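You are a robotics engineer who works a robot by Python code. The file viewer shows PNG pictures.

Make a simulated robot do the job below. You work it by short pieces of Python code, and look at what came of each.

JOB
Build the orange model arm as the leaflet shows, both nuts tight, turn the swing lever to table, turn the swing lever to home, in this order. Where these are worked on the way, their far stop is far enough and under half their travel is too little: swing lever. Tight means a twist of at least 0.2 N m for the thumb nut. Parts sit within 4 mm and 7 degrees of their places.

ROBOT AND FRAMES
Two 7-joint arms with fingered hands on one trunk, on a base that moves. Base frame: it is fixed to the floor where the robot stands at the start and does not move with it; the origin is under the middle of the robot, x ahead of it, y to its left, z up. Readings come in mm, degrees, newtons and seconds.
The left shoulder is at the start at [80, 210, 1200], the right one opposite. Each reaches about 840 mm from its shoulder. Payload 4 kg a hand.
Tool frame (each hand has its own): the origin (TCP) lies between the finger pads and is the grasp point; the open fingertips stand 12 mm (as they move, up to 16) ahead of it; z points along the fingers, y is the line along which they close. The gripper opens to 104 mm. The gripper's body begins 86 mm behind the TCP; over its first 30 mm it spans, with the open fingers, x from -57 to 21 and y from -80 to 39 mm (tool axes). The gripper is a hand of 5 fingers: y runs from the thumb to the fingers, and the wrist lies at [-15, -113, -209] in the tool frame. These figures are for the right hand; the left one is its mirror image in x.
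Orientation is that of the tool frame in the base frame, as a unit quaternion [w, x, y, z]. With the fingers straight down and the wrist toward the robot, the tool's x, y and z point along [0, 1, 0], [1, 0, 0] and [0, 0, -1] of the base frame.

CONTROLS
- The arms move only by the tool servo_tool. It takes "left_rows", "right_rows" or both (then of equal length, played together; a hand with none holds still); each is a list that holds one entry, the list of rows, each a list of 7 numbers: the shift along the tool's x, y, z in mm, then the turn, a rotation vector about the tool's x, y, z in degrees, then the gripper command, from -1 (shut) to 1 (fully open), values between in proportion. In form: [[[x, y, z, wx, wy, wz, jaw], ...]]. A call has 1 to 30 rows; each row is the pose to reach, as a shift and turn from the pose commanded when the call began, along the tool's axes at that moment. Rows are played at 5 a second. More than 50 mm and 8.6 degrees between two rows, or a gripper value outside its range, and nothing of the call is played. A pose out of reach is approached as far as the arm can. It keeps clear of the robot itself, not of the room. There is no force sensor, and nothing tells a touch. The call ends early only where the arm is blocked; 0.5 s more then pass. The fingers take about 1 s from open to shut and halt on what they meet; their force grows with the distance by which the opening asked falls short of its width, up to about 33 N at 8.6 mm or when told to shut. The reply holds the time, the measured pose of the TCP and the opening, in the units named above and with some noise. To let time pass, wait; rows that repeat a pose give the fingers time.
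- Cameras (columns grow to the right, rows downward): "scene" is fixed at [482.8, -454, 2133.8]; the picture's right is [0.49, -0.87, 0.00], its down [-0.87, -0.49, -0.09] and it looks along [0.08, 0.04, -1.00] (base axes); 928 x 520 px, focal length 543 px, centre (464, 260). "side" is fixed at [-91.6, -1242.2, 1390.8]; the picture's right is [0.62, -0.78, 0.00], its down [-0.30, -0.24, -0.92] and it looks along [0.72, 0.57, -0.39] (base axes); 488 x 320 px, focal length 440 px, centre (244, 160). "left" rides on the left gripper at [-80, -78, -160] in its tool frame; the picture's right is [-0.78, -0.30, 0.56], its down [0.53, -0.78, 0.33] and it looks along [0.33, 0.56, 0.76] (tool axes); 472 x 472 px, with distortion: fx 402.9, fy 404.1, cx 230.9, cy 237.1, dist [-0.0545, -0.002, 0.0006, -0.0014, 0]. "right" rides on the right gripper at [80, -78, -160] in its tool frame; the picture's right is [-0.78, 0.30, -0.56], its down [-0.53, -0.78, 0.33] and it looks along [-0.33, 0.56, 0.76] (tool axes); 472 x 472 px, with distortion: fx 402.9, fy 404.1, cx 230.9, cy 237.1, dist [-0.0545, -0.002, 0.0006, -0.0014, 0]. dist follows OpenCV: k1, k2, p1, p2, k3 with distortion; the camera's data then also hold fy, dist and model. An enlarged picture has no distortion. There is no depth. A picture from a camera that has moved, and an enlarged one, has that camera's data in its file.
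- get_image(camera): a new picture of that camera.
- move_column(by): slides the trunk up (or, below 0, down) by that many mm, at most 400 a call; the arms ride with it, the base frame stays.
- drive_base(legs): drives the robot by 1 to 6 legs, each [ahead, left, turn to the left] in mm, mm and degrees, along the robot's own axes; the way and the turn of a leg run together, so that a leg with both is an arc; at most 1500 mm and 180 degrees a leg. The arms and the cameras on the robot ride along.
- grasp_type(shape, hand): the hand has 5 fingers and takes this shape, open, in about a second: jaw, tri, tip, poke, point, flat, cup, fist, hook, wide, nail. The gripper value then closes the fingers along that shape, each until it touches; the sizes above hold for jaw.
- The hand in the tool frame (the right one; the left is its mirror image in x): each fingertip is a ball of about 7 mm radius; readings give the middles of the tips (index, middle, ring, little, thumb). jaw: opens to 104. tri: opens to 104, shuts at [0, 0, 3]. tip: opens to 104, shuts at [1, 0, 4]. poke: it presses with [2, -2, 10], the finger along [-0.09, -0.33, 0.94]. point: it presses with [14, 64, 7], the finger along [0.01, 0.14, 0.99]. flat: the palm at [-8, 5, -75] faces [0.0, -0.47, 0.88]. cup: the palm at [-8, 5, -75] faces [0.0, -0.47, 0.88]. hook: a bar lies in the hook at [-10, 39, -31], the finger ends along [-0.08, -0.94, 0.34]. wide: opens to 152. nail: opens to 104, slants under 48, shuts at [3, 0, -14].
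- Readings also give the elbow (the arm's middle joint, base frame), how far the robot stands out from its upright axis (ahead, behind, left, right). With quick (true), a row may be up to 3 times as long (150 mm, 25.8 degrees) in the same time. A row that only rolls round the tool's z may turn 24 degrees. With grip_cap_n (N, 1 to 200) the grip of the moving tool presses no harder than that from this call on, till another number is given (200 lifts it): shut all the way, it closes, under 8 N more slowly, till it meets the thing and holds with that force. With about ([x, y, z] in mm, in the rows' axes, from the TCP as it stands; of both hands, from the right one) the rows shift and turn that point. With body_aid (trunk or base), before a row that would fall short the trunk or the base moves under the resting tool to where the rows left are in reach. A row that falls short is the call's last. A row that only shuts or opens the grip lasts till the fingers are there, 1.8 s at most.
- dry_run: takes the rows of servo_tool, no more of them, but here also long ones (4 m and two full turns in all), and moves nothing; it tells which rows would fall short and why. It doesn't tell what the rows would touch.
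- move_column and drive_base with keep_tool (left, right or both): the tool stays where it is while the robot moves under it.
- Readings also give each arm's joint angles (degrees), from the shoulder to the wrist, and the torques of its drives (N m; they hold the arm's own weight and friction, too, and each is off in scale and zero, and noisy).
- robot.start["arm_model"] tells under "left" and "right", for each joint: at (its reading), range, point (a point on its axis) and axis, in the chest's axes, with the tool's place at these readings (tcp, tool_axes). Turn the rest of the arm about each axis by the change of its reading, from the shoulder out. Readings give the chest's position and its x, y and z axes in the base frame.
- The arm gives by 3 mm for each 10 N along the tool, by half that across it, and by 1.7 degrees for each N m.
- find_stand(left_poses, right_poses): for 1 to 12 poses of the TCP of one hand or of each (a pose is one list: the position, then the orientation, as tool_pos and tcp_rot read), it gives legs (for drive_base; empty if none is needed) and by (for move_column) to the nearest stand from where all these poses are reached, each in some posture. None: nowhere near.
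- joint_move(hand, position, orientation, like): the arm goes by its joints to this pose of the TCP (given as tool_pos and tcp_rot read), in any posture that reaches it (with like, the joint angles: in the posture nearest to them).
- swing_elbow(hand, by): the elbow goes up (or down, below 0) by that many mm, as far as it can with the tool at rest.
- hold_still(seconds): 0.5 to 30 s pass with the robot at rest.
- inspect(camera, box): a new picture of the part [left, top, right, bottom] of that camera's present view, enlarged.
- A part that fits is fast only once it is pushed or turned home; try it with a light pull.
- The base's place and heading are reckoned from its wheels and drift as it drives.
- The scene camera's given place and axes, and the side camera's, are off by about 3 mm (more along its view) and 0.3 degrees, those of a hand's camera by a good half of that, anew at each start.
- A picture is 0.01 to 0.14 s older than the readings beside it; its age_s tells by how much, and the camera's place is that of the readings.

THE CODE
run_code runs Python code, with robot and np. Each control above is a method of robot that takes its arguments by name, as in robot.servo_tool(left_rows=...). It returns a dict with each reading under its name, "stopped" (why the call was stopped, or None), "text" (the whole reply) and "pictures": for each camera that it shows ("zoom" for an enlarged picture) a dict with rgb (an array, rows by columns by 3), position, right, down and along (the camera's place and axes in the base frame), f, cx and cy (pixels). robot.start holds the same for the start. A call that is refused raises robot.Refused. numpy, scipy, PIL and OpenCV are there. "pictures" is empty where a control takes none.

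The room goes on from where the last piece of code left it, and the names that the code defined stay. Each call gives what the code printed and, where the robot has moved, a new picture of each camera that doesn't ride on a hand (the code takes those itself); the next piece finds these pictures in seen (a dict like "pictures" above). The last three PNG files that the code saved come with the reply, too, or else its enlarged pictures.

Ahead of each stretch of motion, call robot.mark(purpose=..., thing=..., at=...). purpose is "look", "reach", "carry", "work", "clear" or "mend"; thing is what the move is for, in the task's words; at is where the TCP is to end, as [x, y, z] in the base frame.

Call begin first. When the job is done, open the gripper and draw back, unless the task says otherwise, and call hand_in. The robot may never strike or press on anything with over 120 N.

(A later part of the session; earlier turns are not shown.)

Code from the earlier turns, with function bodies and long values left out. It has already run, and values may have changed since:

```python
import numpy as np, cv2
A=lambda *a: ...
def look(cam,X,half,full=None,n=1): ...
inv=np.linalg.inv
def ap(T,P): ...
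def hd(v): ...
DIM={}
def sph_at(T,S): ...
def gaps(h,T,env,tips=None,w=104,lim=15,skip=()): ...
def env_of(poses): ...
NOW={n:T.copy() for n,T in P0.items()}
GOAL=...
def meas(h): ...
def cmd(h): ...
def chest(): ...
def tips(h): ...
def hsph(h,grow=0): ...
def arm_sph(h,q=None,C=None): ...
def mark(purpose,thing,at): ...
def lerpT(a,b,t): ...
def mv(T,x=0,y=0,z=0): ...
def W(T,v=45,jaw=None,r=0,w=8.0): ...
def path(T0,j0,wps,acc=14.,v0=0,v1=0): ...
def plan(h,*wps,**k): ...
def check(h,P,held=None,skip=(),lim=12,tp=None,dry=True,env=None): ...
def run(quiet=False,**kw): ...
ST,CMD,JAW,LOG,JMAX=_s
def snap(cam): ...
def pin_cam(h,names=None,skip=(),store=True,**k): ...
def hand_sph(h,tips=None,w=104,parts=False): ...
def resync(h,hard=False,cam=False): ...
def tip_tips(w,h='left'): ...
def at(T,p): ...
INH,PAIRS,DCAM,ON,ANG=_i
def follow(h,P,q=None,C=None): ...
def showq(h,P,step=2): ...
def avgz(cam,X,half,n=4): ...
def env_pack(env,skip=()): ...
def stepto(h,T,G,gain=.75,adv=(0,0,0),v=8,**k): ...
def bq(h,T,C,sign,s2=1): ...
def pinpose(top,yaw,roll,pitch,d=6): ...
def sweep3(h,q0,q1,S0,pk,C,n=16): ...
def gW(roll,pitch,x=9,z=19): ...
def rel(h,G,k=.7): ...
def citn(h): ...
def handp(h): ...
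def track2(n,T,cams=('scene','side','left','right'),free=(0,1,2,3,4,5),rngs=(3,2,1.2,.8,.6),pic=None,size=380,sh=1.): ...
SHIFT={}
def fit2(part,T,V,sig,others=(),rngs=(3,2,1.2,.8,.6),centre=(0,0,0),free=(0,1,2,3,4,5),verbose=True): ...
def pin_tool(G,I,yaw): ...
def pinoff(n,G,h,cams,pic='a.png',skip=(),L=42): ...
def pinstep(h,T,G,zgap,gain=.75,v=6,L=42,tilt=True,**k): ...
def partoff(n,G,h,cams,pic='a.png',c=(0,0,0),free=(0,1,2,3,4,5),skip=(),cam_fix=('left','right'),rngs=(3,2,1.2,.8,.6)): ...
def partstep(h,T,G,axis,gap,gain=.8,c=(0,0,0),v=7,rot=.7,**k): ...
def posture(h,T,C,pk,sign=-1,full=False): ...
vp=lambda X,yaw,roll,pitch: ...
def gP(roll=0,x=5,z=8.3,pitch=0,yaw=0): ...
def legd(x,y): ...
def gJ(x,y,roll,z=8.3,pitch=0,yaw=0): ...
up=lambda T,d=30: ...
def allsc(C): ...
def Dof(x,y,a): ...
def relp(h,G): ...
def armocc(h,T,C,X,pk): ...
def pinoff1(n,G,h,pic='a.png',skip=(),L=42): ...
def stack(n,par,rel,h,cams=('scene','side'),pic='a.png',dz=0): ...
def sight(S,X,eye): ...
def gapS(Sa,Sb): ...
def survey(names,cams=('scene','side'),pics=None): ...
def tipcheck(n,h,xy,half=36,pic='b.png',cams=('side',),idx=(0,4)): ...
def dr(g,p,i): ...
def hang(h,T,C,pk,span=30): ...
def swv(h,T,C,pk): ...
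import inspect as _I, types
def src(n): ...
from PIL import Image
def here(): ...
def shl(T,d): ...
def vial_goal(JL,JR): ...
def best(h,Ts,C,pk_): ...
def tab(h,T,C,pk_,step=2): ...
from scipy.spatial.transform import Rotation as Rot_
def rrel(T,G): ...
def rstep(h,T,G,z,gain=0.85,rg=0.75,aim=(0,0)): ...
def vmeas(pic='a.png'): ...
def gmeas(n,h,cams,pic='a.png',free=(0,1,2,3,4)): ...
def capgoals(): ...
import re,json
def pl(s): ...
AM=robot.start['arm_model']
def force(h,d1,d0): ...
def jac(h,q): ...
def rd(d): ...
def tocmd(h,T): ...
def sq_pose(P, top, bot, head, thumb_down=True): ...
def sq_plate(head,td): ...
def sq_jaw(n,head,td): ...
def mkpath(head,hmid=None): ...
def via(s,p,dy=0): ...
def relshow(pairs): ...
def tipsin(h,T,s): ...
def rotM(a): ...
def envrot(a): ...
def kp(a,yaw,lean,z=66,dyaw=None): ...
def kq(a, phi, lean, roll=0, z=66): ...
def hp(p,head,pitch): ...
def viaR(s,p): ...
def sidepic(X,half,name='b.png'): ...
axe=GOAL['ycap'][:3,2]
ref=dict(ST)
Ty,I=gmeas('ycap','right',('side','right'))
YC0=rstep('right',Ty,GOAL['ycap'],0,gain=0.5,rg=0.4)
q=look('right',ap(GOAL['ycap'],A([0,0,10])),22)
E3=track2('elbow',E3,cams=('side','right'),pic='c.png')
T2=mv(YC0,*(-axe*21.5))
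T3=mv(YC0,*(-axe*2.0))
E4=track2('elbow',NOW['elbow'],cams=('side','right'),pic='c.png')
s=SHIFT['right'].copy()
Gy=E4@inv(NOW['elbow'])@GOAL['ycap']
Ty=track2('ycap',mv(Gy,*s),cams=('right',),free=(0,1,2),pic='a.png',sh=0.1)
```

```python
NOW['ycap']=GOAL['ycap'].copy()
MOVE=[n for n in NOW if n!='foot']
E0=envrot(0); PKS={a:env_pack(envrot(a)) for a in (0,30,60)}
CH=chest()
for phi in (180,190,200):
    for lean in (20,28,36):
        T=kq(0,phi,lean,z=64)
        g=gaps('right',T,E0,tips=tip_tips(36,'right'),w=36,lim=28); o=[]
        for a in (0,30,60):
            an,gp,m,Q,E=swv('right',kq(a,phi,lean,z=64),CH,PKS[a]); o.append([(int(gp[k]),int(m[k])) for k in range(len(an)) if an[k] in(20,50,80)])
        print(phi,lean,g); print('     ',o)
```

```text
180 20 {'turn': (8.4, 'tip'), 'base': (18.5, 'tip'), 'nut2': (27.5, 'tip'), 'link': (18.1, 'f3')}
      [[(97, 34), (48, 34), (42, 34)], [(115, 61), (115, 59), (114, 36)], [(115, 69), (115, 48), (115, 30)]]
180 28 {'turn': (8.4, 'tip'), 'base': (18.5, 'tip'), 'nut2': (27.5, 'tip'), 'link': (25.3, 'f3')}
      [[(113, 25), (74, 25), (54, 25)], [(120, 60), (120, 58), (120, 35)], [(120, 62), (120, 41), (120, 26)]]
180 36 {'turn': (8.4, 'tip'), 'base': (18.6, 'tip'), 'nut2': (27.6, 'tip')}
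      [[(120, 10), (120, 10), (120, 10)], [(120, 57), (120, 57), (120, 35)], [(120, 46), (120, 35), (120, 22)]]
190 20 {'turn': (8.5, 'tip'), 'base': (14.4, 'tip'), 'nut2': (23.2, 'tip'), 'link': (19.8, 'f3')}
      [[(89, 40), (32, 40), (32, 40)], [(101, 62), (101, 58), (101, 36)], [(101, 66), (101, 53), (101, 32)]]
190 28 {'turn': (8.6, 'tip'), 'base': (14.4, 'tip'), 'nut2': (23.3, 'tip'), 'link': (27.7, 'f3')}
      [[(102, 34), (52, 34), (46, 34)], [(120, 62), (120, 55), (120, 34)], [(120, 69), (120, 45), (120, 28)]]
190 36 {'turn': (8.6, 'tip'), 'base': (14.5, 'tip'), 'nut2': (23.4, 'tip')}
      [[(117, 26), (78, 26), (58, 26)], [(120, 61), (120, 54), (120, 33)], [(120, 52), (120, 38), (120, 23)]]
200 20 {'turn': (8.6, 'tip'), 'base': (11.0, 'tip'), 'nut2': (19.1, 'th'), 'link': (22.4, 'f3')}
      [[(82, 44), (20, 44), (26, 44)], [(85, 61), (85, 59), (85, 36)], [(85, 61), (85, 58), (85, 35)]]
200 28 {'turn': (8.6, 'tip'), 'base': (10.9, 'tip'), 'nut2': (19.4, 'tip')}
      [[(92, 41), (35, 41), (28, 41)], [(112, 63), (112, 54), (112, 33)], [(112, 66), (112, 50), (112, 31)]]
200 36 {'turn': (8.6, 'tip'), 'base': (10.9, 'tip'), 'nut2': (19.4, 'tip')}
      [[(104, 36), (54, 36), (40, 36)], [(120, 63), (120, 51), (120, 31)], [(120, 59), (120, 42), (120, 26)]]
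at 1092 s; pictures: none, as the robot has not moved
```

```python
KP=lambda a: kq(a,186,28,z=64)
R0=cmd('right'); Rn=mv(R0,*(-axe*2.5))
KPRE=shl(KP(0),[0,0,-38])
def viaK(s,p): return at(lerpT(Rn,KPRE,s),A(p))
MID=viaK(0.4,(-52,-125,335))
Pa=[(Rn,0.),(Rn,22.),(Rn,29.)]+path(Rn,29.,[W(mv(Rn,z=36),v=12,jaw=29,r=12),W(viaK(0.15,(-42,-65,385)),v=24,r=25,jaw=34),W(MID,v=28,jaw=38)],acc=6)
Pb=path(MID,38.,[W(viaK(0.85,(-62,-128,170)),v=36,r=40,jaw=38),W(KPRE,v=24,jaw=38)],acc=7)
check('right',Pa+Pb,lim=32,tp=lambda w:tip_tips(max(w,18),'right')); showq('right',Pa+Pb,3); print(len(Pa),len(Pb))
```

```text
right 27 rows; margin 18 end q [-52.  39. -49.  41. -18. -62.  47.] gaps {'elbow/tip': (0.3, 2), 'link/tip': (9.9, 0), 'gcap/th': (7.7, 1), 'ycap/tip': (-0.6, 0), 'gcap/tip': (7.4, 2), 'other arm': (-44.8, 21), 'turn/tip': (25.8, 26)}
  dry: every row is in reach
   [-27.   0. 339.] [-12  79 -91  80  40 -80  79] 35
   [-27.   0. 342.] [-12  74 -84  81  34 -84  74] 31
   [-28.  -5. 375.] [-13  77 -81  82  36 -87  73] 28
   [-43. -70. 378.] [-23  77 -81  82  35 -94  73] 21
   [ -51. -116.  342.] [-31  70 -79  79  26 -96  69] 19
   [ -52. -125.  331.] [-34  63 -72  78  17 -97  64] 18
   [ -55. -126.  281.] [-38  52 -64  73   3 -92  55] 23
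   [ -61. -126.  181.] [-46  42 -56  58 -10 -77  48] 38
   [ -61. -112.  114.] [-51  39 -50  44 -17 -64  46] 42
15 12
at 1092 s; pictures: scene, side
```

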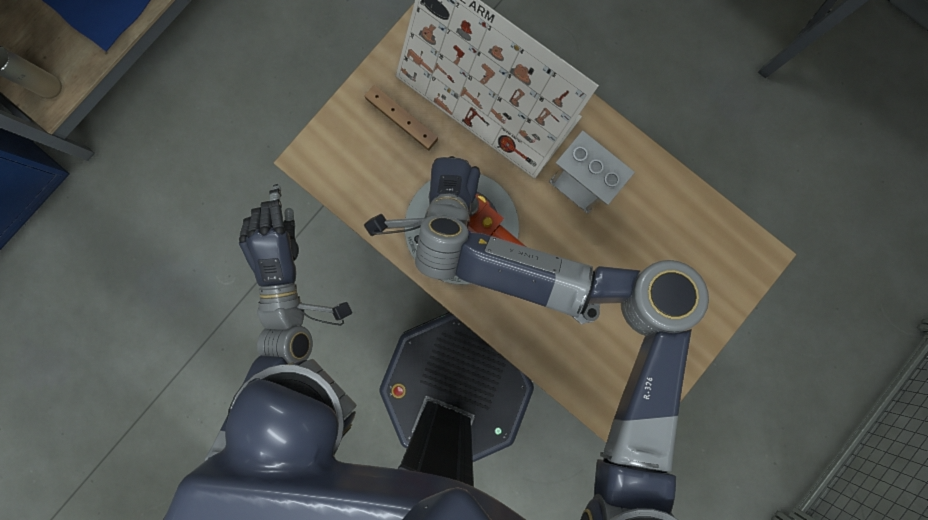

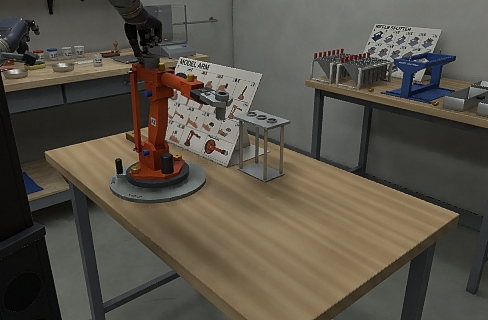

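```python
LP2=hp((-410,-290,350),152,26)
PL=plan('left',W(LP2,v=26,jaw=50),acc=6)
check('left',PL,lim=80,tp=lambda w:tip_tips(w,'left')); showq('left',PL,3)
def body(h,T,q):
    return np.vstack([sph_at(T,hand_sph(h,tips=tip_tips(38,h),w=38)), arm_sph(h,q,chest())]) if False else None
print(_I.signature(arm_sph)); S_=hsph('left'); print(np.round(S_[:3],1),S_.shape)
FL=follow('left',PL); FR=follow('right',Pa+Pb)
print(type(FL[0]),len(FL[0]))
```

```text
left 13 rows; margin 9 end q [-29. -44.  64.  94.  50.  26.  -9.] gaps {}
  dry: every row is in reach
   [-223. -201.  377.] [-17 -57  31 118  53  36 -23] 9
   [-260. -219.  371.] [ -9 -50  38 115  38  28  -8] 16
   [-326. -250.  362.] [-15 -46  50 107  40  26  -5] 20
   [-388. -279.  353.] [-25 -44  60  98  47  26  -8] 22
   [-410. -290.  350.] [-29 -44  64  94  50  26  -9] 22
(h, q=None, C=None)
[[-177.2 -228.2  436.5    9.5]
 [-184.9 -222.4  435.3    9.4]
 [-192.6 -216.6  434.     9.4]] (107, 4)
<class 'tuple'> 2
at 1092 s; pictures: scene, side
```

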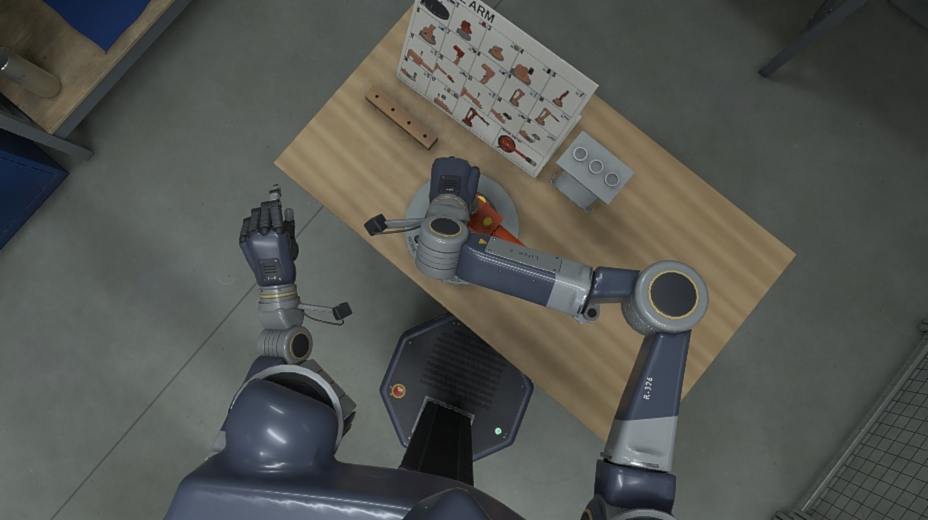

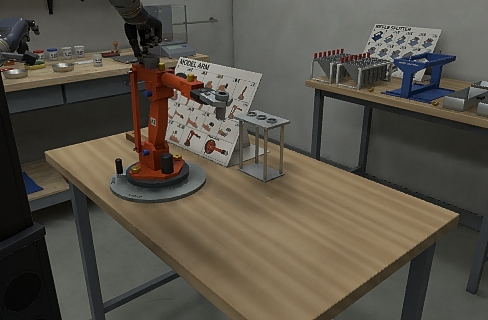

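```python
def local(h):
    S=hsph(h).copy(); S[:,:3]=ap(inv(meas(h)),S[:,:3]); return S
SL_,SR_=local('left'),local('right')
def world(S,T): U=S.copy(); U[:,:3]=ap(T,S[:,:3]); return U
def gap2(Sa,Sb): return float((np.linalg.norm(Sa[:,None,:3]-Sb[None,:,:3],axis=2)-Sa[:,None,3]-Sb[None,:,3]).min())
PRall=Pa+Pb+[(KP(a),38.) for a in (0,20,40,60)]
FR=follow('right',PRall)
PLx=[(cmd('left'),50.)]*2+PL; FL=follow('left',PLx)
o=[]
for i,(T,j) in enumerate(PRall):
    k=min(i,len(PLx)-1)
    Sa=np.vstack([world(SR_,T),arm_sph('right',FR[i][0])]); Sb=np.vstack([world(SL_,PLx[k][0]),arm_sph('left',FL[k][0])])
    o.append(int(gap2(Sa,Sb)))
print(o,len(PLx),len(Pa))
```

```text
[145, 145, 148, 156, 164, 164, 157, 137, 113, 90, 72, 62, 56, 53, 52, 54, 59, 69, 85, 107, 107, 116, 131, 147, 159, 164, 165, 188, 261, 296, 296] 15 15
at 1092 s; pictures: none, as the robot has not moved
```

```python
mark('clear','yellow cap',MID)
run(left=PLx,right=Pa)
DCAM.clear()
ps=[look('side',A([120,0,200]),230),look('scene',A([120,0,250]),230),snap('right')]
Image.fromarray((255*(ps[0]['rgb']/255.)**0.8).astype(np.uint8)).resize((1100,int(1100*ps[0]['rgb'].shape[0]/ps[0]['rgb'].shape[1])),Image.LANCZOS).save('a.png')
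Image.fromarray(ps[1]['rgb']).save('b.png'); Image.fromarray(ps[2]['rgb']).resize((800,800)).save('c.png')
```

```text
left t 1096.1 at [-409.87 -291.76  350.4 ] off [ 0.13 -1.76  0.4 ] [-0.02  0.   -0.08] w 48.0 q [-33. -51.  61.  94.  64.  32. -17.]
right t 1096.1 at [ -54.26 -125.26  336.66] off [-2.26 -0.26  1.66] [-0.14 -0.03 -0.6 ] w 35.4 q [-33.  84. -96.  78.  43. -89.  81.]
at 1096 s; pictures: scene, side, a.png, b.png, c.png
```

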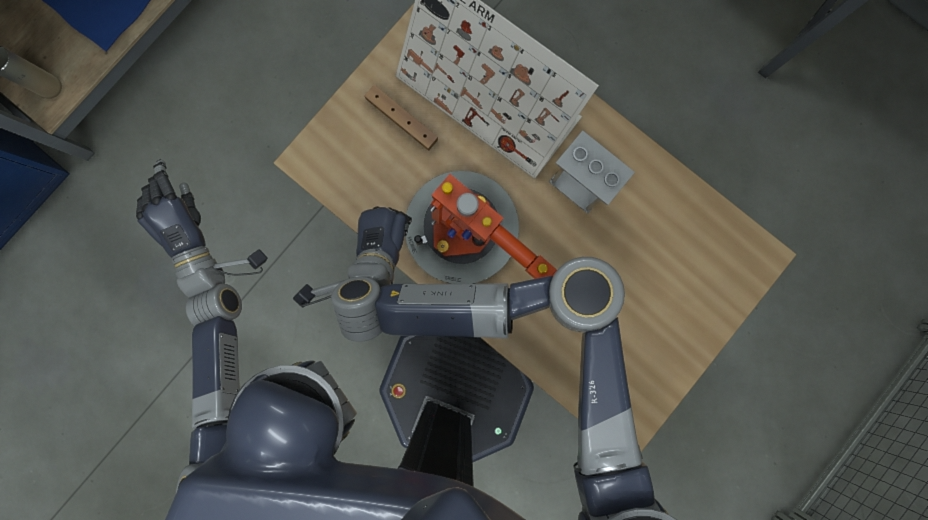

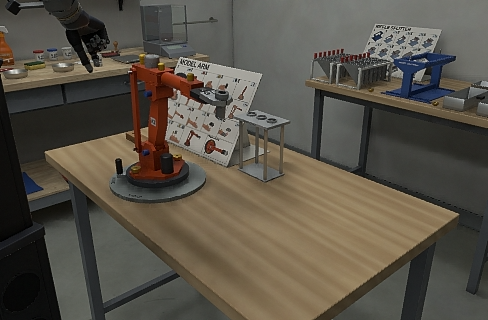

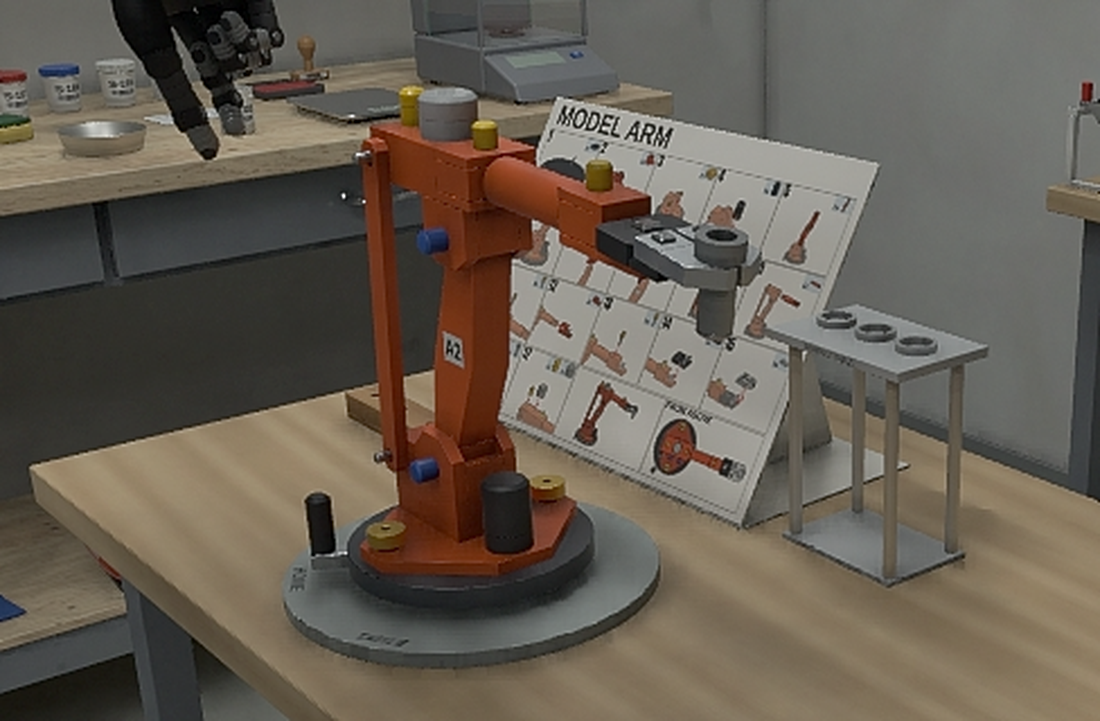

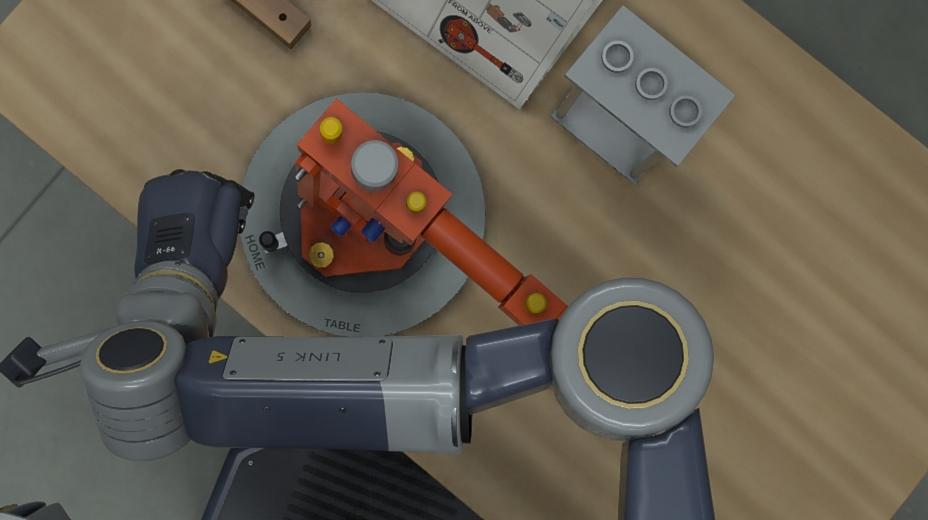

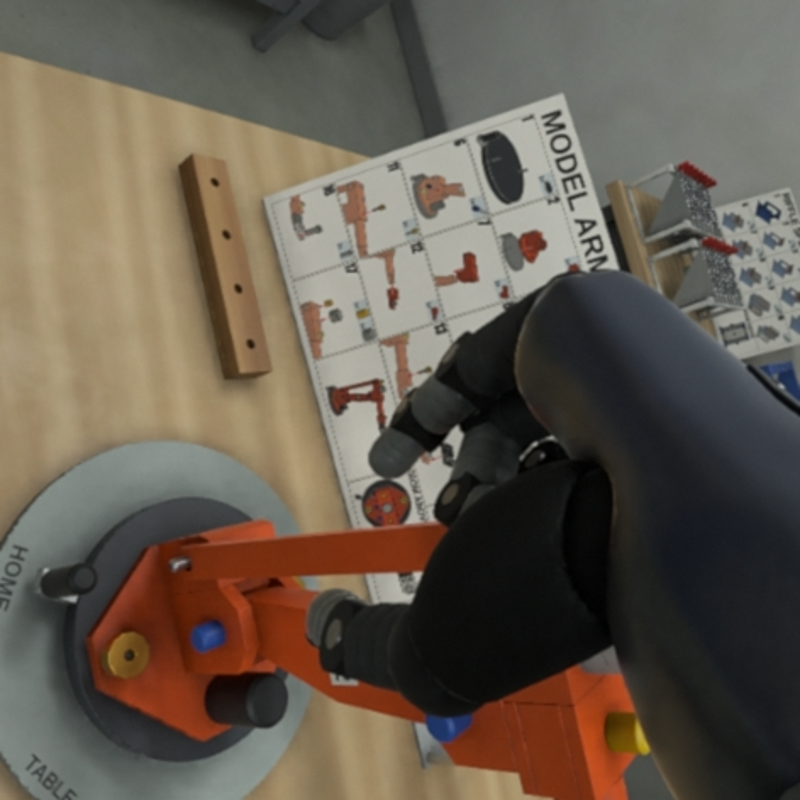

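```python
import io,contextlib
def quiet(f,*a,**k):
    b=io.StringIO()
    with contextlib.redirect_stdout(b): r=f(*a,**k)
    return r,b.getvalue()
FREE={'blue1':(0,1,2),'blue2':(0,1,2),'yel1':(0,1,2),'yel2':(0,1,2),'gcap':(0,1,2,3,4),'ycap':(0,1,2),'motor':(0,1,2),'vial':(0,1,2,3,4),'nut1':(0,1,2),'nut2':(0,1,2),'turn':(5,),'tube':(0,1,2,4,5)}
def full_survey(names,cams,pics={}):
    for n in names:
        try:
            T,txt=quiet(track2,n,NOW[n],cams=cams,free=FREE.get(n,(0,1,2,3,4,5)),pic=pics.get(n)); NOW[n]=T
            m=re.search(r"n (\[.*?\]) med ([\d.]+) in ([\d.]+).*moved (\[.*?\])",txt,re.S); print(n,*(m.groups() if m else [txt]))
        except Exception as e: print(n,'ERR',e)
def report():
    for n,p_ in (('base','turn'),('motor','base'),('nut1','base'),('nut2','base'),('A2','base'),('blue2','base'),('elbow','A2'),('blue1','elbow'),('link','base'),('link','elbow'),('tube','elbow'),('yel2','elbow'),('wrist','tube'),('yel1','wrist'),('grip','wrist'),('jawL','grip'),('jawR','grip'),('vial','jawR'),('gcap','elbow'),('ycap','elbow')):
        r=inv(NOW[p_])@NOW[n]; print(f'{n:6s} on {p_:6s}',np.round(r[:3,3],1),np.round(np.degrees(Rot_.from_matrix(r[:3,:3]).as_rotvec()),1))
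    for z in (-1,1):
        X=ap(NOW['link'],A([0,0,0])); 
quiet(pin_cam,'right',store=False)
full_survey(['turn','base','motor','nut1','nut2','A2','blue2','elbow','blue1','link','tube','yel2','wrist','yel1','gcap','ycap'],('scene','side','right'),{'link':'a.png','blue1':'b.png','blue2':'c.png'})
report(); print(rd(DIM['base'])); print(rd(DIM['A2']))
```

```text
turn ['scene', 'side', 'right'] fit2: n [473, 583, 512] 0.12 0.84 [-0.5]
base [449, 729, 777] 0.14 0.82 [ 0.16 -0.18  0.2   0.15  0.06 -0.12]
motor [91, 196, 199] 0.14 0.90 [ 0.2  -0.39  0.12]
nut1 [26, 116, 16] 0.09 0.93 [ 0.59 -0.41  0.02]
nut2 [108, 142, 129] 0.15 0.79 [-0.8  -0.27  0.02]
A2 [33, 286, 92] 0.08 0.97 [ 0.62 -0.38  1.45  0.05 -0.23 -0.3 ]
blue2 [69, 86, 78] 0.08 0.88 [ 0.13 -0.4  -0.11]
elbow [438, 450, 42] 0.14 0.86 [ 0.06  0.88 -0.01 -0.35 -0.04  0.03]
blue1 [76, 86] 0.11 0.84 [-0.47  0.66  0.07]
link [118, 564, 398] 0.09 0.89 [ 1.08 -0.55  1.44 -0.17 -0.19  0.04]
tube [212, 140] 0.11 0.84 [-0.35  0.73 -0.15  0.4  -0.01]
yel2 [84, 84] 0.14 0.95 [ 0.14  1.79 -0.  ]
wrist [56, 254] 0.14 0.72 [-0.01  0.89 -0.18  0.25  0.28  0.43]
yel1 [84] 0.14 0.87 [-0.65  0.74 -0.61]
gcap [214, 164] 0.12 0.92 [ 0.1   1.06  0.05 -0.36  0.25]
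ycap [126, 74] 0.13 0.88 [ 0.11  1.3  -0.17]
base   on turn   [-0.1  0.4 36.2] [0.2 0.1 0. ]
motor  on base   [52.2 -0.3 10.1] [-0.2 -0.1  0.5]
nut1   on base   [ 0.2 65.2  9.6] [   0.    -0.2 -154.5]
nut2   on base   [ -0.1 -66.7  10. ] [   0.1   -0.2 -163.4]
A2     on base   [ 0.7  0.  61. ] [-0.1  0.4 -0.1]
blue2  on base   [  0.1 -41.5  59.6] [ 47.   95.7 -95.8]
elbow  on A2     [ 39.8   0.3 170.9] [-0.1  1.   0. ]
blue1  on elbow  [  0.1 -41.9  -0.6] [90.  -0.9  1.6]
link   on base   [-37.7 -30.5 165.7] [  -0.2 -176.4    0.3]
link   on elbow  [-77.7 -30.9 -68. ] [  -0.1 -177.9    0. ]
tube   on elbow  [79.6 -0.6 40.2] [ 0.3  0.4 -0.7]
yel2   on elbow  [16.6 -0.4 74. ] [ 0.1 -0.8 -0. ]
wrist  on tube   [ 64.   -0.3 -17.7] [-0.1  0.8 -0.3]
yel1   on wrist  [-1.3  0.5 50.4] [-0.1 -1.2  0.4]
grip   on wrist  [47.4 -0.8  9.3] [-0.6  2.4 -0.5]
jawL   on grip   [34.5 14.   7.7] [1.  3.5 0.7]
jawR   on grip   [ 34.6 -13.7   6.8] [1.1 3.2 0.2]
vial   on jawR   [ 32.3  13.6 -34.7] [-0.3  0.6  0.9]
gcap   on elbow  [-28.1  -0.   57.8] [-0.1  0.4 64.4]
ycap   on elbow  [-73.9   0.2  57.9] [ 0.4  0.  -0. ]
{'zr': 61.6, 'xr': -59.6, 'zh': 59.8, 'px': -46.0, 'pz': 58.0}
{'hw': 15.9, 'ht': 14.7, 'z0': -49.4, 'z1': 15.9, 'ux': 40.1, 'uz': 171.9, 'z2': 162.4, 'z3': 195.3, 'lx': -7.9, 'lz': 69.6, 'rx': 44.0, 'rz': 80.4}
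at 1096 s; pictures: c.png, b.png, a.png
```

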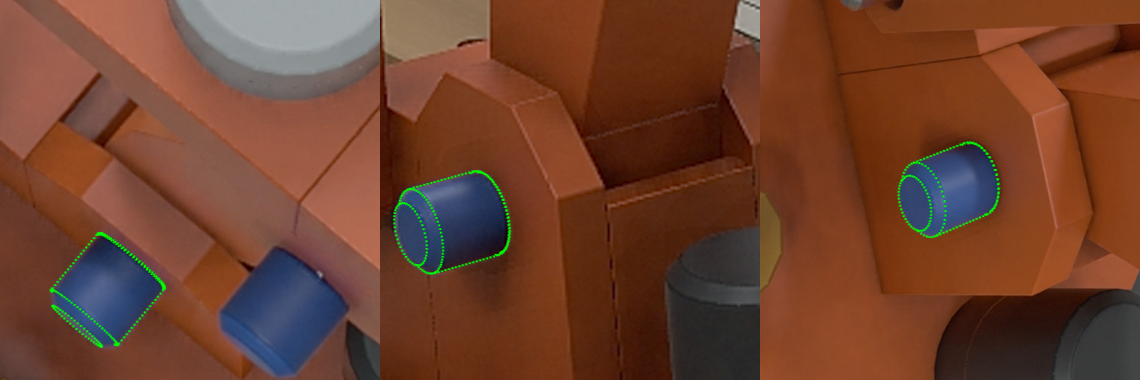

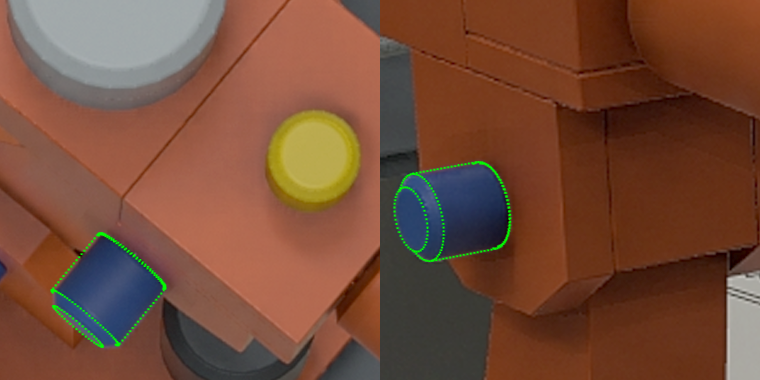

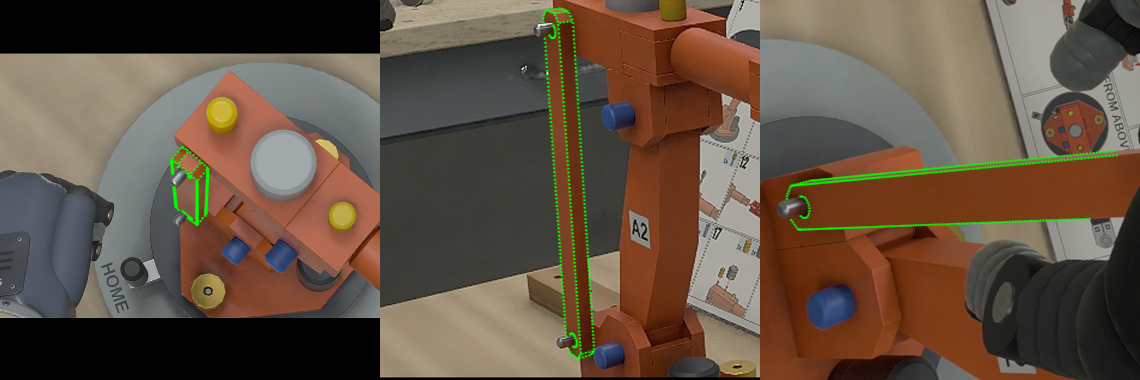

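```python
for n,pic in (('nut1','a.png'),('nut2','b.png')):
    T=track2(n,NOW[n],cams=('scene','side','right'),free=(0,1,2,5),pic=pic); print(n,np.round(hd(T)[0],1))
print('turn',hd(NOW['turn'])[0])
resync('right',hard=True)
R0=cmd('right')
Pb=plan('right',W(viaK(0.85,(-62,-128,170)),v=36,r=40,jaw=38),W(KPRE,v=24,jaw=38),acc=7)
check('right',Pb+[(KP(0),38.)][:0],lim=45,tp=lambda w:tip_tips(38,'right')); showq('right',Pb,3)
envN=dict(NOW); pk0=env_pack(env_of(envN)); CH=chest()
for i in range(1,len(Pb),2):
    an,gp,m,Q,E=swv('right',Pb[i][0],CH,pk0); print(i,[(int(an[k]),int(gp[k])) for k in range(len(an)) if an[k] in(20,40,60,70,80,90,100,110)])
an,gp,m,Q,E=swv('right',cmd('right'),CH,pk0); print('now swivel',an[np.argmin(((Q-A(ST['right_joint angles']))**2).sum(1))])
p=avgz('scene',A([0,-60,20]),130,3); Image.fromarray(p['rgb'].astype(np.uint8)).save('c.png')
```

```text
nut1 ['scene', 'side'] fit2: n [27, 116] med 0.07 in 0.96 [np.int64(132)] moved [-0.02 -0.01 -0.01  2.46] sd [0.34 0.24 0.29 3.13] shifts [[-0.0, -0.0, -0.0], [0.0, 0.0, 0.0]]
nut1 -152.0
nut2 ['scene', 'side', 'right'] fit2: n [108, 143, 129] med 0.13 in 0.78 [np.int64(285)] moved [-0.06 -0.02 -0.1   2.69] sd [0.24 0.19 0.27 1.73] shifts [[-0.0, -0.0, -0.0], [0.0, 0.0, 0.0], [0.2, 0.1, 0.1]]
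nut2 -160.7
turn -0.003385290459413167
right 12 rows; margin 20 end q [-52.  39. -49.  42. -18. -62.  46.] gaps {'other arm': (32.3, 0), 'wrist/arm': (40.8, 5), 'vial/arm': (37.5, 4), 'grip/arm': (39.0, 5), 'jawR/arm': (36.5, 5), 'turn/tip': (26.4, 11), 'nut2/tip': (40.7, 11), 'link/f3': (42.2, 11), 'base/tip': (44.6, 11)}
  dry: every row is in reach
   [ -54. -125.  333.] [-32  75 -87  77  33 -93  74] 22
   [ -57. -126.  282.] [-37  56 -70  73   9 -92  58] 23
   [ -61. -126.  182.] [-44  44 -60  59  -8 -78  49] 37
   [ -61. -112.  114.] [-51  39 -50  45 -17 -65  46] 43
1 [(20, 80), (40, 42), (60, 86), (70, 108), (80, 120), (90, 120), (100, 120), (110, 120)]
3 [(20, 84), (40, 34), (60, 71), (70, 99), (80, 120), (90, 120), (100, 120), (110, 120)]
5 [(20, 92), (40, 39), (60, 51), (70, 71), (80, 84), (90, 120), (100, 120), (110, 120)]
7 [(20, 99), (40, 53), (60, 40), (70, 50), (80, 66), (90, 65), (100, 95), (110, 98)]
9 [(20, 103), (40, 63), (60, 38), (70, 47), (80, 48), (90, 62), (100, 74), (110, 78)]
11 [(20, 105), (40, 67), (60, 39), (70, 43), (80, 50), (90, 54), (100, 68), (110, 81)]
now swivel 90
at 1096 s; pictures: scene, side, a.png, b.png, c.png
```

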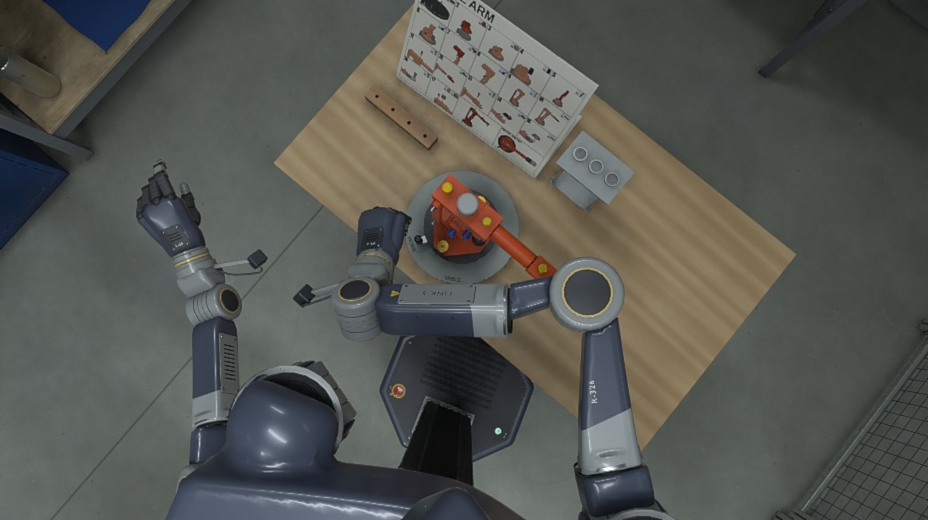

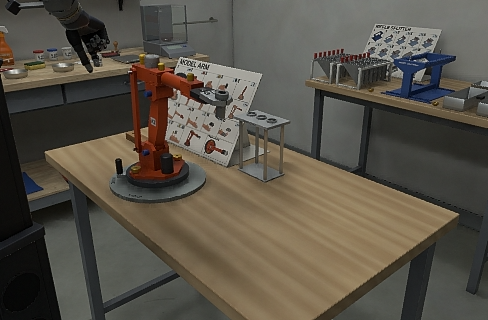

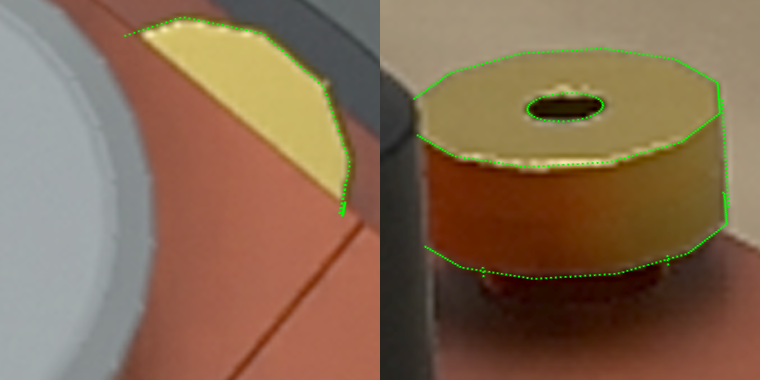

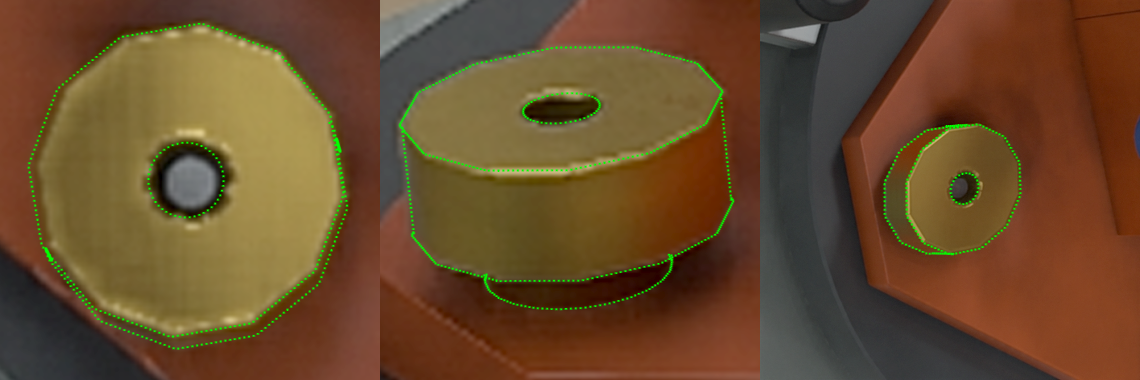

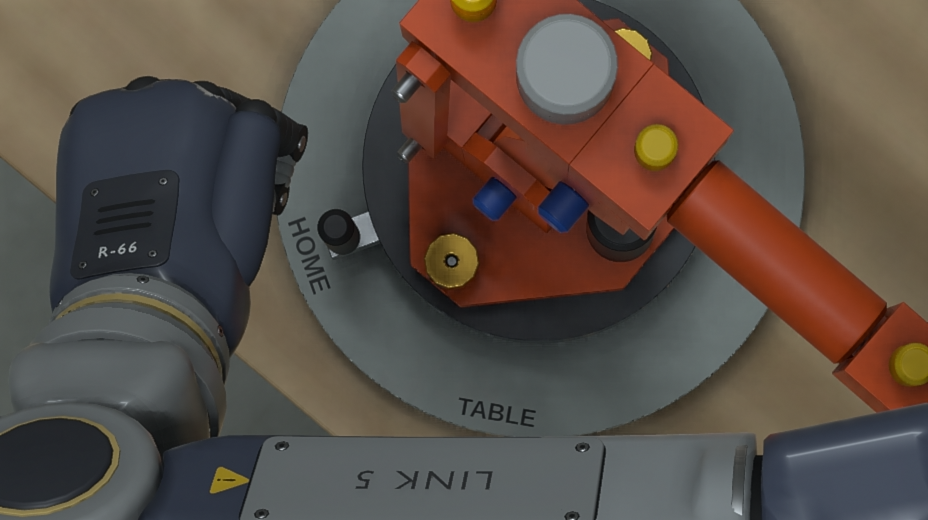

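```python
LG=[pl(s) for s in LOG]
for i in range(19,110):
    d=LG[i]
    if i>=56 and i<=70 or i>=96:
        print(i,d['t'],np.round(d['right_tool_pos']).astype(int),d['right_gripper_width'],d['right_shape'],'q7',d['right_joint angles'][6],'tq',d['right_joint torques'][4:], '| L',d['left_gripper_width'],d['left_joint torques'][6])
```

```text
56 399.3 [ 705 -359  910] 33.8 tri q7 -97.5 tq [0.45, -0.49, 0.09] | L 13.9 -0.09
57 402.2 [ 702 -357  910] 17.7 tri q7 18.5 tq [-0.41, 0.09, 0.1] | L 13.6 -0.08
58 405.4 [ 705 -358  909] 34.5 tri q7 -97.6 tq [0.4, -0.3, 0.18] | L 13.6 -0.11
59 409.0 [ 703 -358  910] 20.5 tri q7 20.8 tq [-0.48, -0.48, 0.16] | L 13.6 -0.08
60 412.0 [ 704 -357  909] 32.7 tri q7 -97.2 tq [0.38, -0.12, 0.11] | L 13.8 -0.02
61 414.5 [ 700 -358  909] 16.3 tri q7 -62.7 tq [-0.15, 1.61, 0.14] | L 13.8 0.0
62 417.5 [ 705 -357  907] 34.7 tri q7 -62.2 tq [0.27, -0.42, 0.13] | L 13.8 -0.13
63 424.0 [ 664 -937  887] 43.7 tri q7 -44.6 tq [0.13, 0.67, 0.12] | L 37.6 -0.12
64 425.1 [ 666 -936  864] 36.7 tri q7 -49.8 tq [0.05, 0.71, 0.19] | L 37.6 -0.05
65 427.0 [ 666 -936  865] 19.5 tri q7 -49.8 tq [0.16, 0.63, 0.13] | L 37.6 -0.04
66 433.1 [ 573 -336  926] 18.2 tri q7 -72.3 tq [0.58, 0.36, 0.09] | L 37.6 -0.05
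67 434.3 [ 573 -336  924] 18.2 tri q7 -79.6 tq [0.66, 0.24, 0.08] | L 37.6 -0.05
68 436.8 [ 573 -333  913] 18.4 tri q7 -42.6 tq [0.23, 0.9, 0.23] | L 37.6 -0.07
69 439.7 [ 574 -336  913] 33.7 tri q7 -106.4 tq [0.59, 0.12, 0.2] | L 37.6 0.0
70 444.9 [ 573 -336  914] 32.9 tri q7 -106.4 tq [0.59, 0.02, 0.17] | L 37.6 -0.04
96 575.2 [ 574 -334  908] 31.6 tri q7 -107.1 tq [0.59, 0.03, 0.16] | L 37.6 -0.02
97 577.9 [ 571 -333  909] 18.0 tri q7 -15.2 tq [-1.21, 0.35, 0.11] | L 37.6 -0.01
98 580.8 [ 574 -336  910] 33.5 tri q7 -106.6 tq [0.59, 0.11, 0.18] | L 37.6 -0.05
99 583.9 [ 569 -332  910] 16.6 tri q7 -15.7 tq [-2.42, 0.91, -0.16] | L 37.6 -0.08
100 586.8 [ 574 -337  911] 31.6 tri q7 -106.5 tq [0.6, 0.1, 0.19] | L 37.6 -0.04
101 589.7 [ 571 -334  910] 17.3 tri q7 -16.5 tq [-1.28, 1.25, 0.1] | L 37.6 -0.05
102 592.8 [ 573 -336  910] 32.4 tri q7 -106.4 tq [0.65, 0.03, 0.19] | L 37.6 -0.07
103 594.7 [ 575 -338  910] 17.2 tri q7 -106.6 tq [0.48, 0.32, 0.11] | L 37.6 -0.07
104 595.6 [ 574 -337  910] 16.3 tri q7 -93.8 tq [0.72, 0.94, 0.1] | L 37.6 -0.07
105 596.5 [ 572 -336  911] 15.0 tri q7 -78.5 tq [0.54, 1.51, 0.2] | L 37.6 -0.04
106 597.4 [ 574 -337  910] 14.9 tri q7 -57.4 tq [0.31, 1.3, 0.31] | L 37.6 -0.03
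107 598.6 [ 574 -338  910] 14.8 tri q7 -35.1 tq [0.43, 1.51, 0.36] | L 37.6 -0.07
108 599.4 [ 574 -337  909] 14.8 tri q7 -23.2 tq [0.25, 1.37, 0.47] | L 37.6 -0.03
109 602.1 [ 561 -373  990] 33.7 tri q7 -9.5 tq [-0.2, 0.75, 0.15] | L 37.6 -0.05
at 1096 s; pictures: none, as the robot has not moved
```

```python
def chain(h,q):
    m=AM[h]; P=np.array(m['point'],float); Ax=np.array(m['axis'],float); t=np.array(m['tcp'],float); Rs=[]; Rc=np.eye(3)
    for i in range(7):
        R=Rot_.from_rotvec(Ax[i]*np.radians(q[i]-m['at'][i])).as_matrix()
        P[i+1:]=(P[i+1:]-P[i])@R.T+P[i]; Ax[i+1:]=Ax[i+1:]@R.T; t=R@(t-P[i])+P[i]; Rc=R@Rc; Rs.append(Rc)
    return P/1000,Ax,t/1000,Rs
def Yg(h,q):
    P,Ax,t,Rs=chain(h,q); Y=np.zeros((7,21))
    for j in range(7):
        for k in range(j,7):
            Y[j,3*k:3*k+3]=np.cross([0,0,1.],Ax[j])@Rs[k]
    return Y
def gfit(h,idx):
    out=[]
    Ys=[Yg(h,LG[i][h+'_joint angles']) for i in idx]; tq=A([LG[i][h+'_joint torques'] for i in idx])
    for j in range(7):
        X=np.c_[A([Y[j,3*j:] for Y in Ys]),np.ones(len(idx))]; w=np.ones(len(idx))
        for it in range(12):
            b=np.linalg.solve((X*w[:,None]).T@X+1e-4*np.eye(X.shape[1]),(X*w[:,None]).T@tq[:,j]); r=tq[:,j]-X@b
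            s=1.48*np.median(abs(r))+1e-3; w=1/(1+(r/(2*s))**2)**2
        out.append((b,s))
    return out
idx=[i for i in range(len(LG)) if (i==0 or np.abs(A(LG[i]['right_joint angles'])-A(LG[i-1]['right_joint angles'])).max()>1)]
GF=gfit('right',idx); print(len(idx),[round(s,3) for b,s in GF])
def wrench(h,d,GF):
    q=d[h+'_joint angles']; Y=Yg(h,q); r=A(d[h+'_joint torques'])-A([np.r_[Y[j,3*j:],1]@GF[j][0] for j in range(7)])
    P,Ax,t,Rs=chain(h,q); J=np.c_[np.cross(Ax,t-P),Ax]; sd=A([s for b,s in GF])
    Wm=J/sd[:,None]; pri=np.diag([1/15.]*3+[1/0.15,1/0.15,1/1.])**2
    Cv=np.linalg.inv(Wm.T@Wm+pri); x=Cv@Wm.T@(r/sd)
    return x,np.sqrt(np.diag(Cv))
for i in list(range(44,63))+list(range(91,110)):
    d=LG[i]
    if d['right_gripper_width']<25:
        x,s=wrench('right',d,GF); print(i,d['t'],d['right_gripper_width'],'q7',d['right_joint angles'][6],'F',np.round(x[:3],1),'Mz %.2f +- %.2f'%(x[5],s[5]))
```

```text
164 [np.float64(0.322), np.float64(0.501), np.float64(0.279), np.float64(0.301), np.float64(0.107), np.float64(0.087), np.float64(0.049)]
53 389.7 18.0 q7 12.7 F [-0.8 -1.7 -3.1] Mz 0.05 +- 0.12
55 396.1 18.1 q7 14.1 F [-1.5 -1.  -3.6] Mz -0.06 +- 0.12
57 402.2 17.7 q7 18.5 F [ 2.9 -2.8 -3.4] Mz -0.20 +- 0.12
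59 409.0 20.5 q7 20.8 F [ 1.3 -3.  -5.1] Mz -0.30 +- 0.12
61 414.5 16.3 q7 -62.7 F [ 5.6  2.3 -4.1] Mz -0.26 +- 0.10
93 566.5 18.6 q7 -15.6 F [-1.5 -1.2 -4.5] Mz -0.06 +- 0.11
95 572.4 20.6 q7 -16.6 F [ 2.5 -0.2 -0.6] Mz -0.11 +- 0.11
97 577.9 18.0 q7 -15.2 F [ 4.  -2.8  1.1] Mz -0.25 +- 0.11
99 583.9 16.6 q7 -15.7 F [10.1  0.1 -1.2] Mz -0.22 +- 0.11
101 589.7 17.3 q7 -16.5 F [ 5.6  1.8 -0.3] Mz -0.24 +- 0.11
103 594.7 17.2 q7 -106.6 F [2. 0. 1.] Mz 0.02 +- 0.10
104 595.6 16.3 q7 -93.8 F [2.1 2.3 1.8] Mz -0.00 +- 0.10
105 596.5 15.0 q7 -78.5 F [1.8 1.8 4.5] Mz -0.22 +- 0.10
106 597.4 14.9 q7 -57.4 F [-0.3  1.5  2.6] Mz -0.25 +- 0.11
107 598.6 14.8 q7 -35.1 F [-0.9  3.6  0.5] Mz -0.18 +- 0.11
108 599.4 14.8 q7 -23.2 F [-1.2  1.7  2.5] Mz -0.33 +- 0.11
at 1096 s; pictures: none, as the robot has not moved
```

```python
ks=list(globals().keys())
i0=ks.index('stroke2')
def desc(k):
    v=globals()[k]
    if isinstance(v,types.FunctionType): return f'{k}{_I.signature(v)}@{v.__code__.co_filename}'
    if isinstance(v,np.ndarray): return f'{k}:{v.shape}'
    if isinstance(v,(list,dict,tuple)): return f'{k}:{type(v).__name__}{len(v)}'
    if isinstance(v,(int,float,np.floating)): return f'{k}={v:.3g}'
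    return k
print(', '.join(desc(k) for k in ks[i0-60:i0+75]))
print(rd(DIM['nut1']))
```

```text
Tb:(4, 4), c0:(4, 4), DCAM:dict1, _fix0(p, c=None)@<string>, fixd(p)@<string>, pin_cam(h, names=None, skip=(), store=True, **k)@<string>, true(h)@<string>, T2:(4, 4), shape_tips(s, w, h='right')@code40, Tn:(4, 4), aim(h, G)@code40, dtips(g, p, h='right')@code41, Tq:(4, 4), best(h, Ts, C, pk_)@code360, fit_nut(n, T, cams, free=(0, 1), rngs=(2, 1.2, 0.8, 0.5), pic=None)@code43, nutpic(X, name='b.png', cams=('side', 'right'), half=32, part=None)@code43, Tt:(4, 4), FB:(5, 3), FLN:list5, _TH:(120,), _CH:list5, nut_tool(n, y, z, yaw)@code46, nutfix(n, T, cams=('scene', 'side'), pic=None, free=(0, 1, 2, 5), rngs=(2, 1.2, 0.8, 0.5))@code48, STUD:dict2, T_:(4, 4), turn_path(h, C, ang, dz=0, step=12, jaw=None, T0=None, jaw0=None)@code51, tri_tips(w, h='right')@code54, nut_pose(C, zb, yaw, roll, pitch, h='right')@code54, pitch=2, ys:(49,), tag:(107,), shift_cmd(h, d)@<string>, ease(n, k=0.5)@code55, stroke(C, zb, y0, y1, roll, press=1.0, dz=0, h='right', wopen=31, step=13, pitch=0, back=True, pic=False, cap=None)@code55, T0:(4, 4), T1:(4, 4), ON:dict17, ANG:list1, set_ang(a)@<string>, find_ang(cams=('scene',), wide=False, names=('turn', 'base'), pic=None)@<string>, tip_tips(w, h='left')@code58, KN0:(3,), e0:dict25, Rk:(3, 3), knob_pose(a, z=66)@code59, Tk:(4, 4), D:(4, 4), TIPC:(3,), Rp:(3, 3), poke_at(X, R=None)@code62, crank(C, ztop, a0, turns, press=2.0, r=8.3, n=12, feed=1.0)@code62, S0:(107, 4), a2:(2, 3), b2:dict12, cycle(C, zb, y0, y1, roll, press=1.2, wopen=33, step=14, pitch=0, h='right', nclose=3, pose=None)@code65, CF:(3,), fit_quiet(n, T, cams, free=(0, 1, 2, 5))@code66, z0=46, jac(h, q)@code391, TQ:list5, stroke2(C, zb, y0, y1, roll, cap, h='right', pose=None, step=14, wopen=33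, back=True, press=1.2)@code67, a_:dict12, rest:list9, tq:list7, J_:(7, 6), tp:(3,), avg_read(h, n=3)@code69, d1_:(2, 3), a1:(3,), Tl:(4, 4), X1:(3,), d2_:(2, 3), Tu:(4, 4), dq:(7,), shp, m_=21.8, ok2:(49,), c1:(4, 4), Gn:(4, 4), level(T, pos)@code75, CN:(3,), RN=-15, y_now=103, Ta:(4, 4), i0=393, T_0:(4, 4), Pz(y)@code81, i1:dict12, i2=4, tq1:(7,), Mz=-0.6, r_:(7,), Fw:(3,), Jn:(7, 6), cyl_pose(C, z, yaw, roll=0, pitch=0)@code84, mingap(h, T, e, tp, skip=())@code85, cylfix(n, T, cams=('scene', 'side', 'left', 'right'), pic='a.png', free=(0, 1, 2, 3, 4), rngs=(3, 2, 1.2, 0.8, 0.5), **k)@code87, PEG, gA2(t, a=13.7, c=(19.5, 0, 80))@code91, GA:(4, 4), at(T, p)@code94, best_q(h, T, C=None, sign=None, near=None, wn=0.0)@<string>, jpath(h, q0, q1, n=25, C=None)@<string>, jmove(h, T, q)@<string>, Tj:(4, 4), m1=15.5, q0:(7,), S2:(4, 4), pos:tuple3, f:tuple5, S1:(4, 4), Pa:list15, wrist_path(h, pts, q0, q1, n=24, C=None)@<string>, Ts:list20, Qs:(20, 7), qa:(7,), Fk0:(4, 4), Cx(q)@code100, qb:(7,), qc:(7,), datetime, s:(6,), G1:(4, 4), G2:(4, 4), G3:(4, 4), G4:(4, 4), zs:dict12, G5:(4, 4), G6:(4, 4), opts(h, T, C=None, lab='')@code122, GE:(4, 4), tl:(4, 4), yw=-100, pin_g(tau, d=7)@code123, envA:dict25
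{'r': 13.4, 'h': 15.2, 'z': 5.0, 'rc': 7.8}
at 1096 s; pictures: none, as the robot has not moved
```

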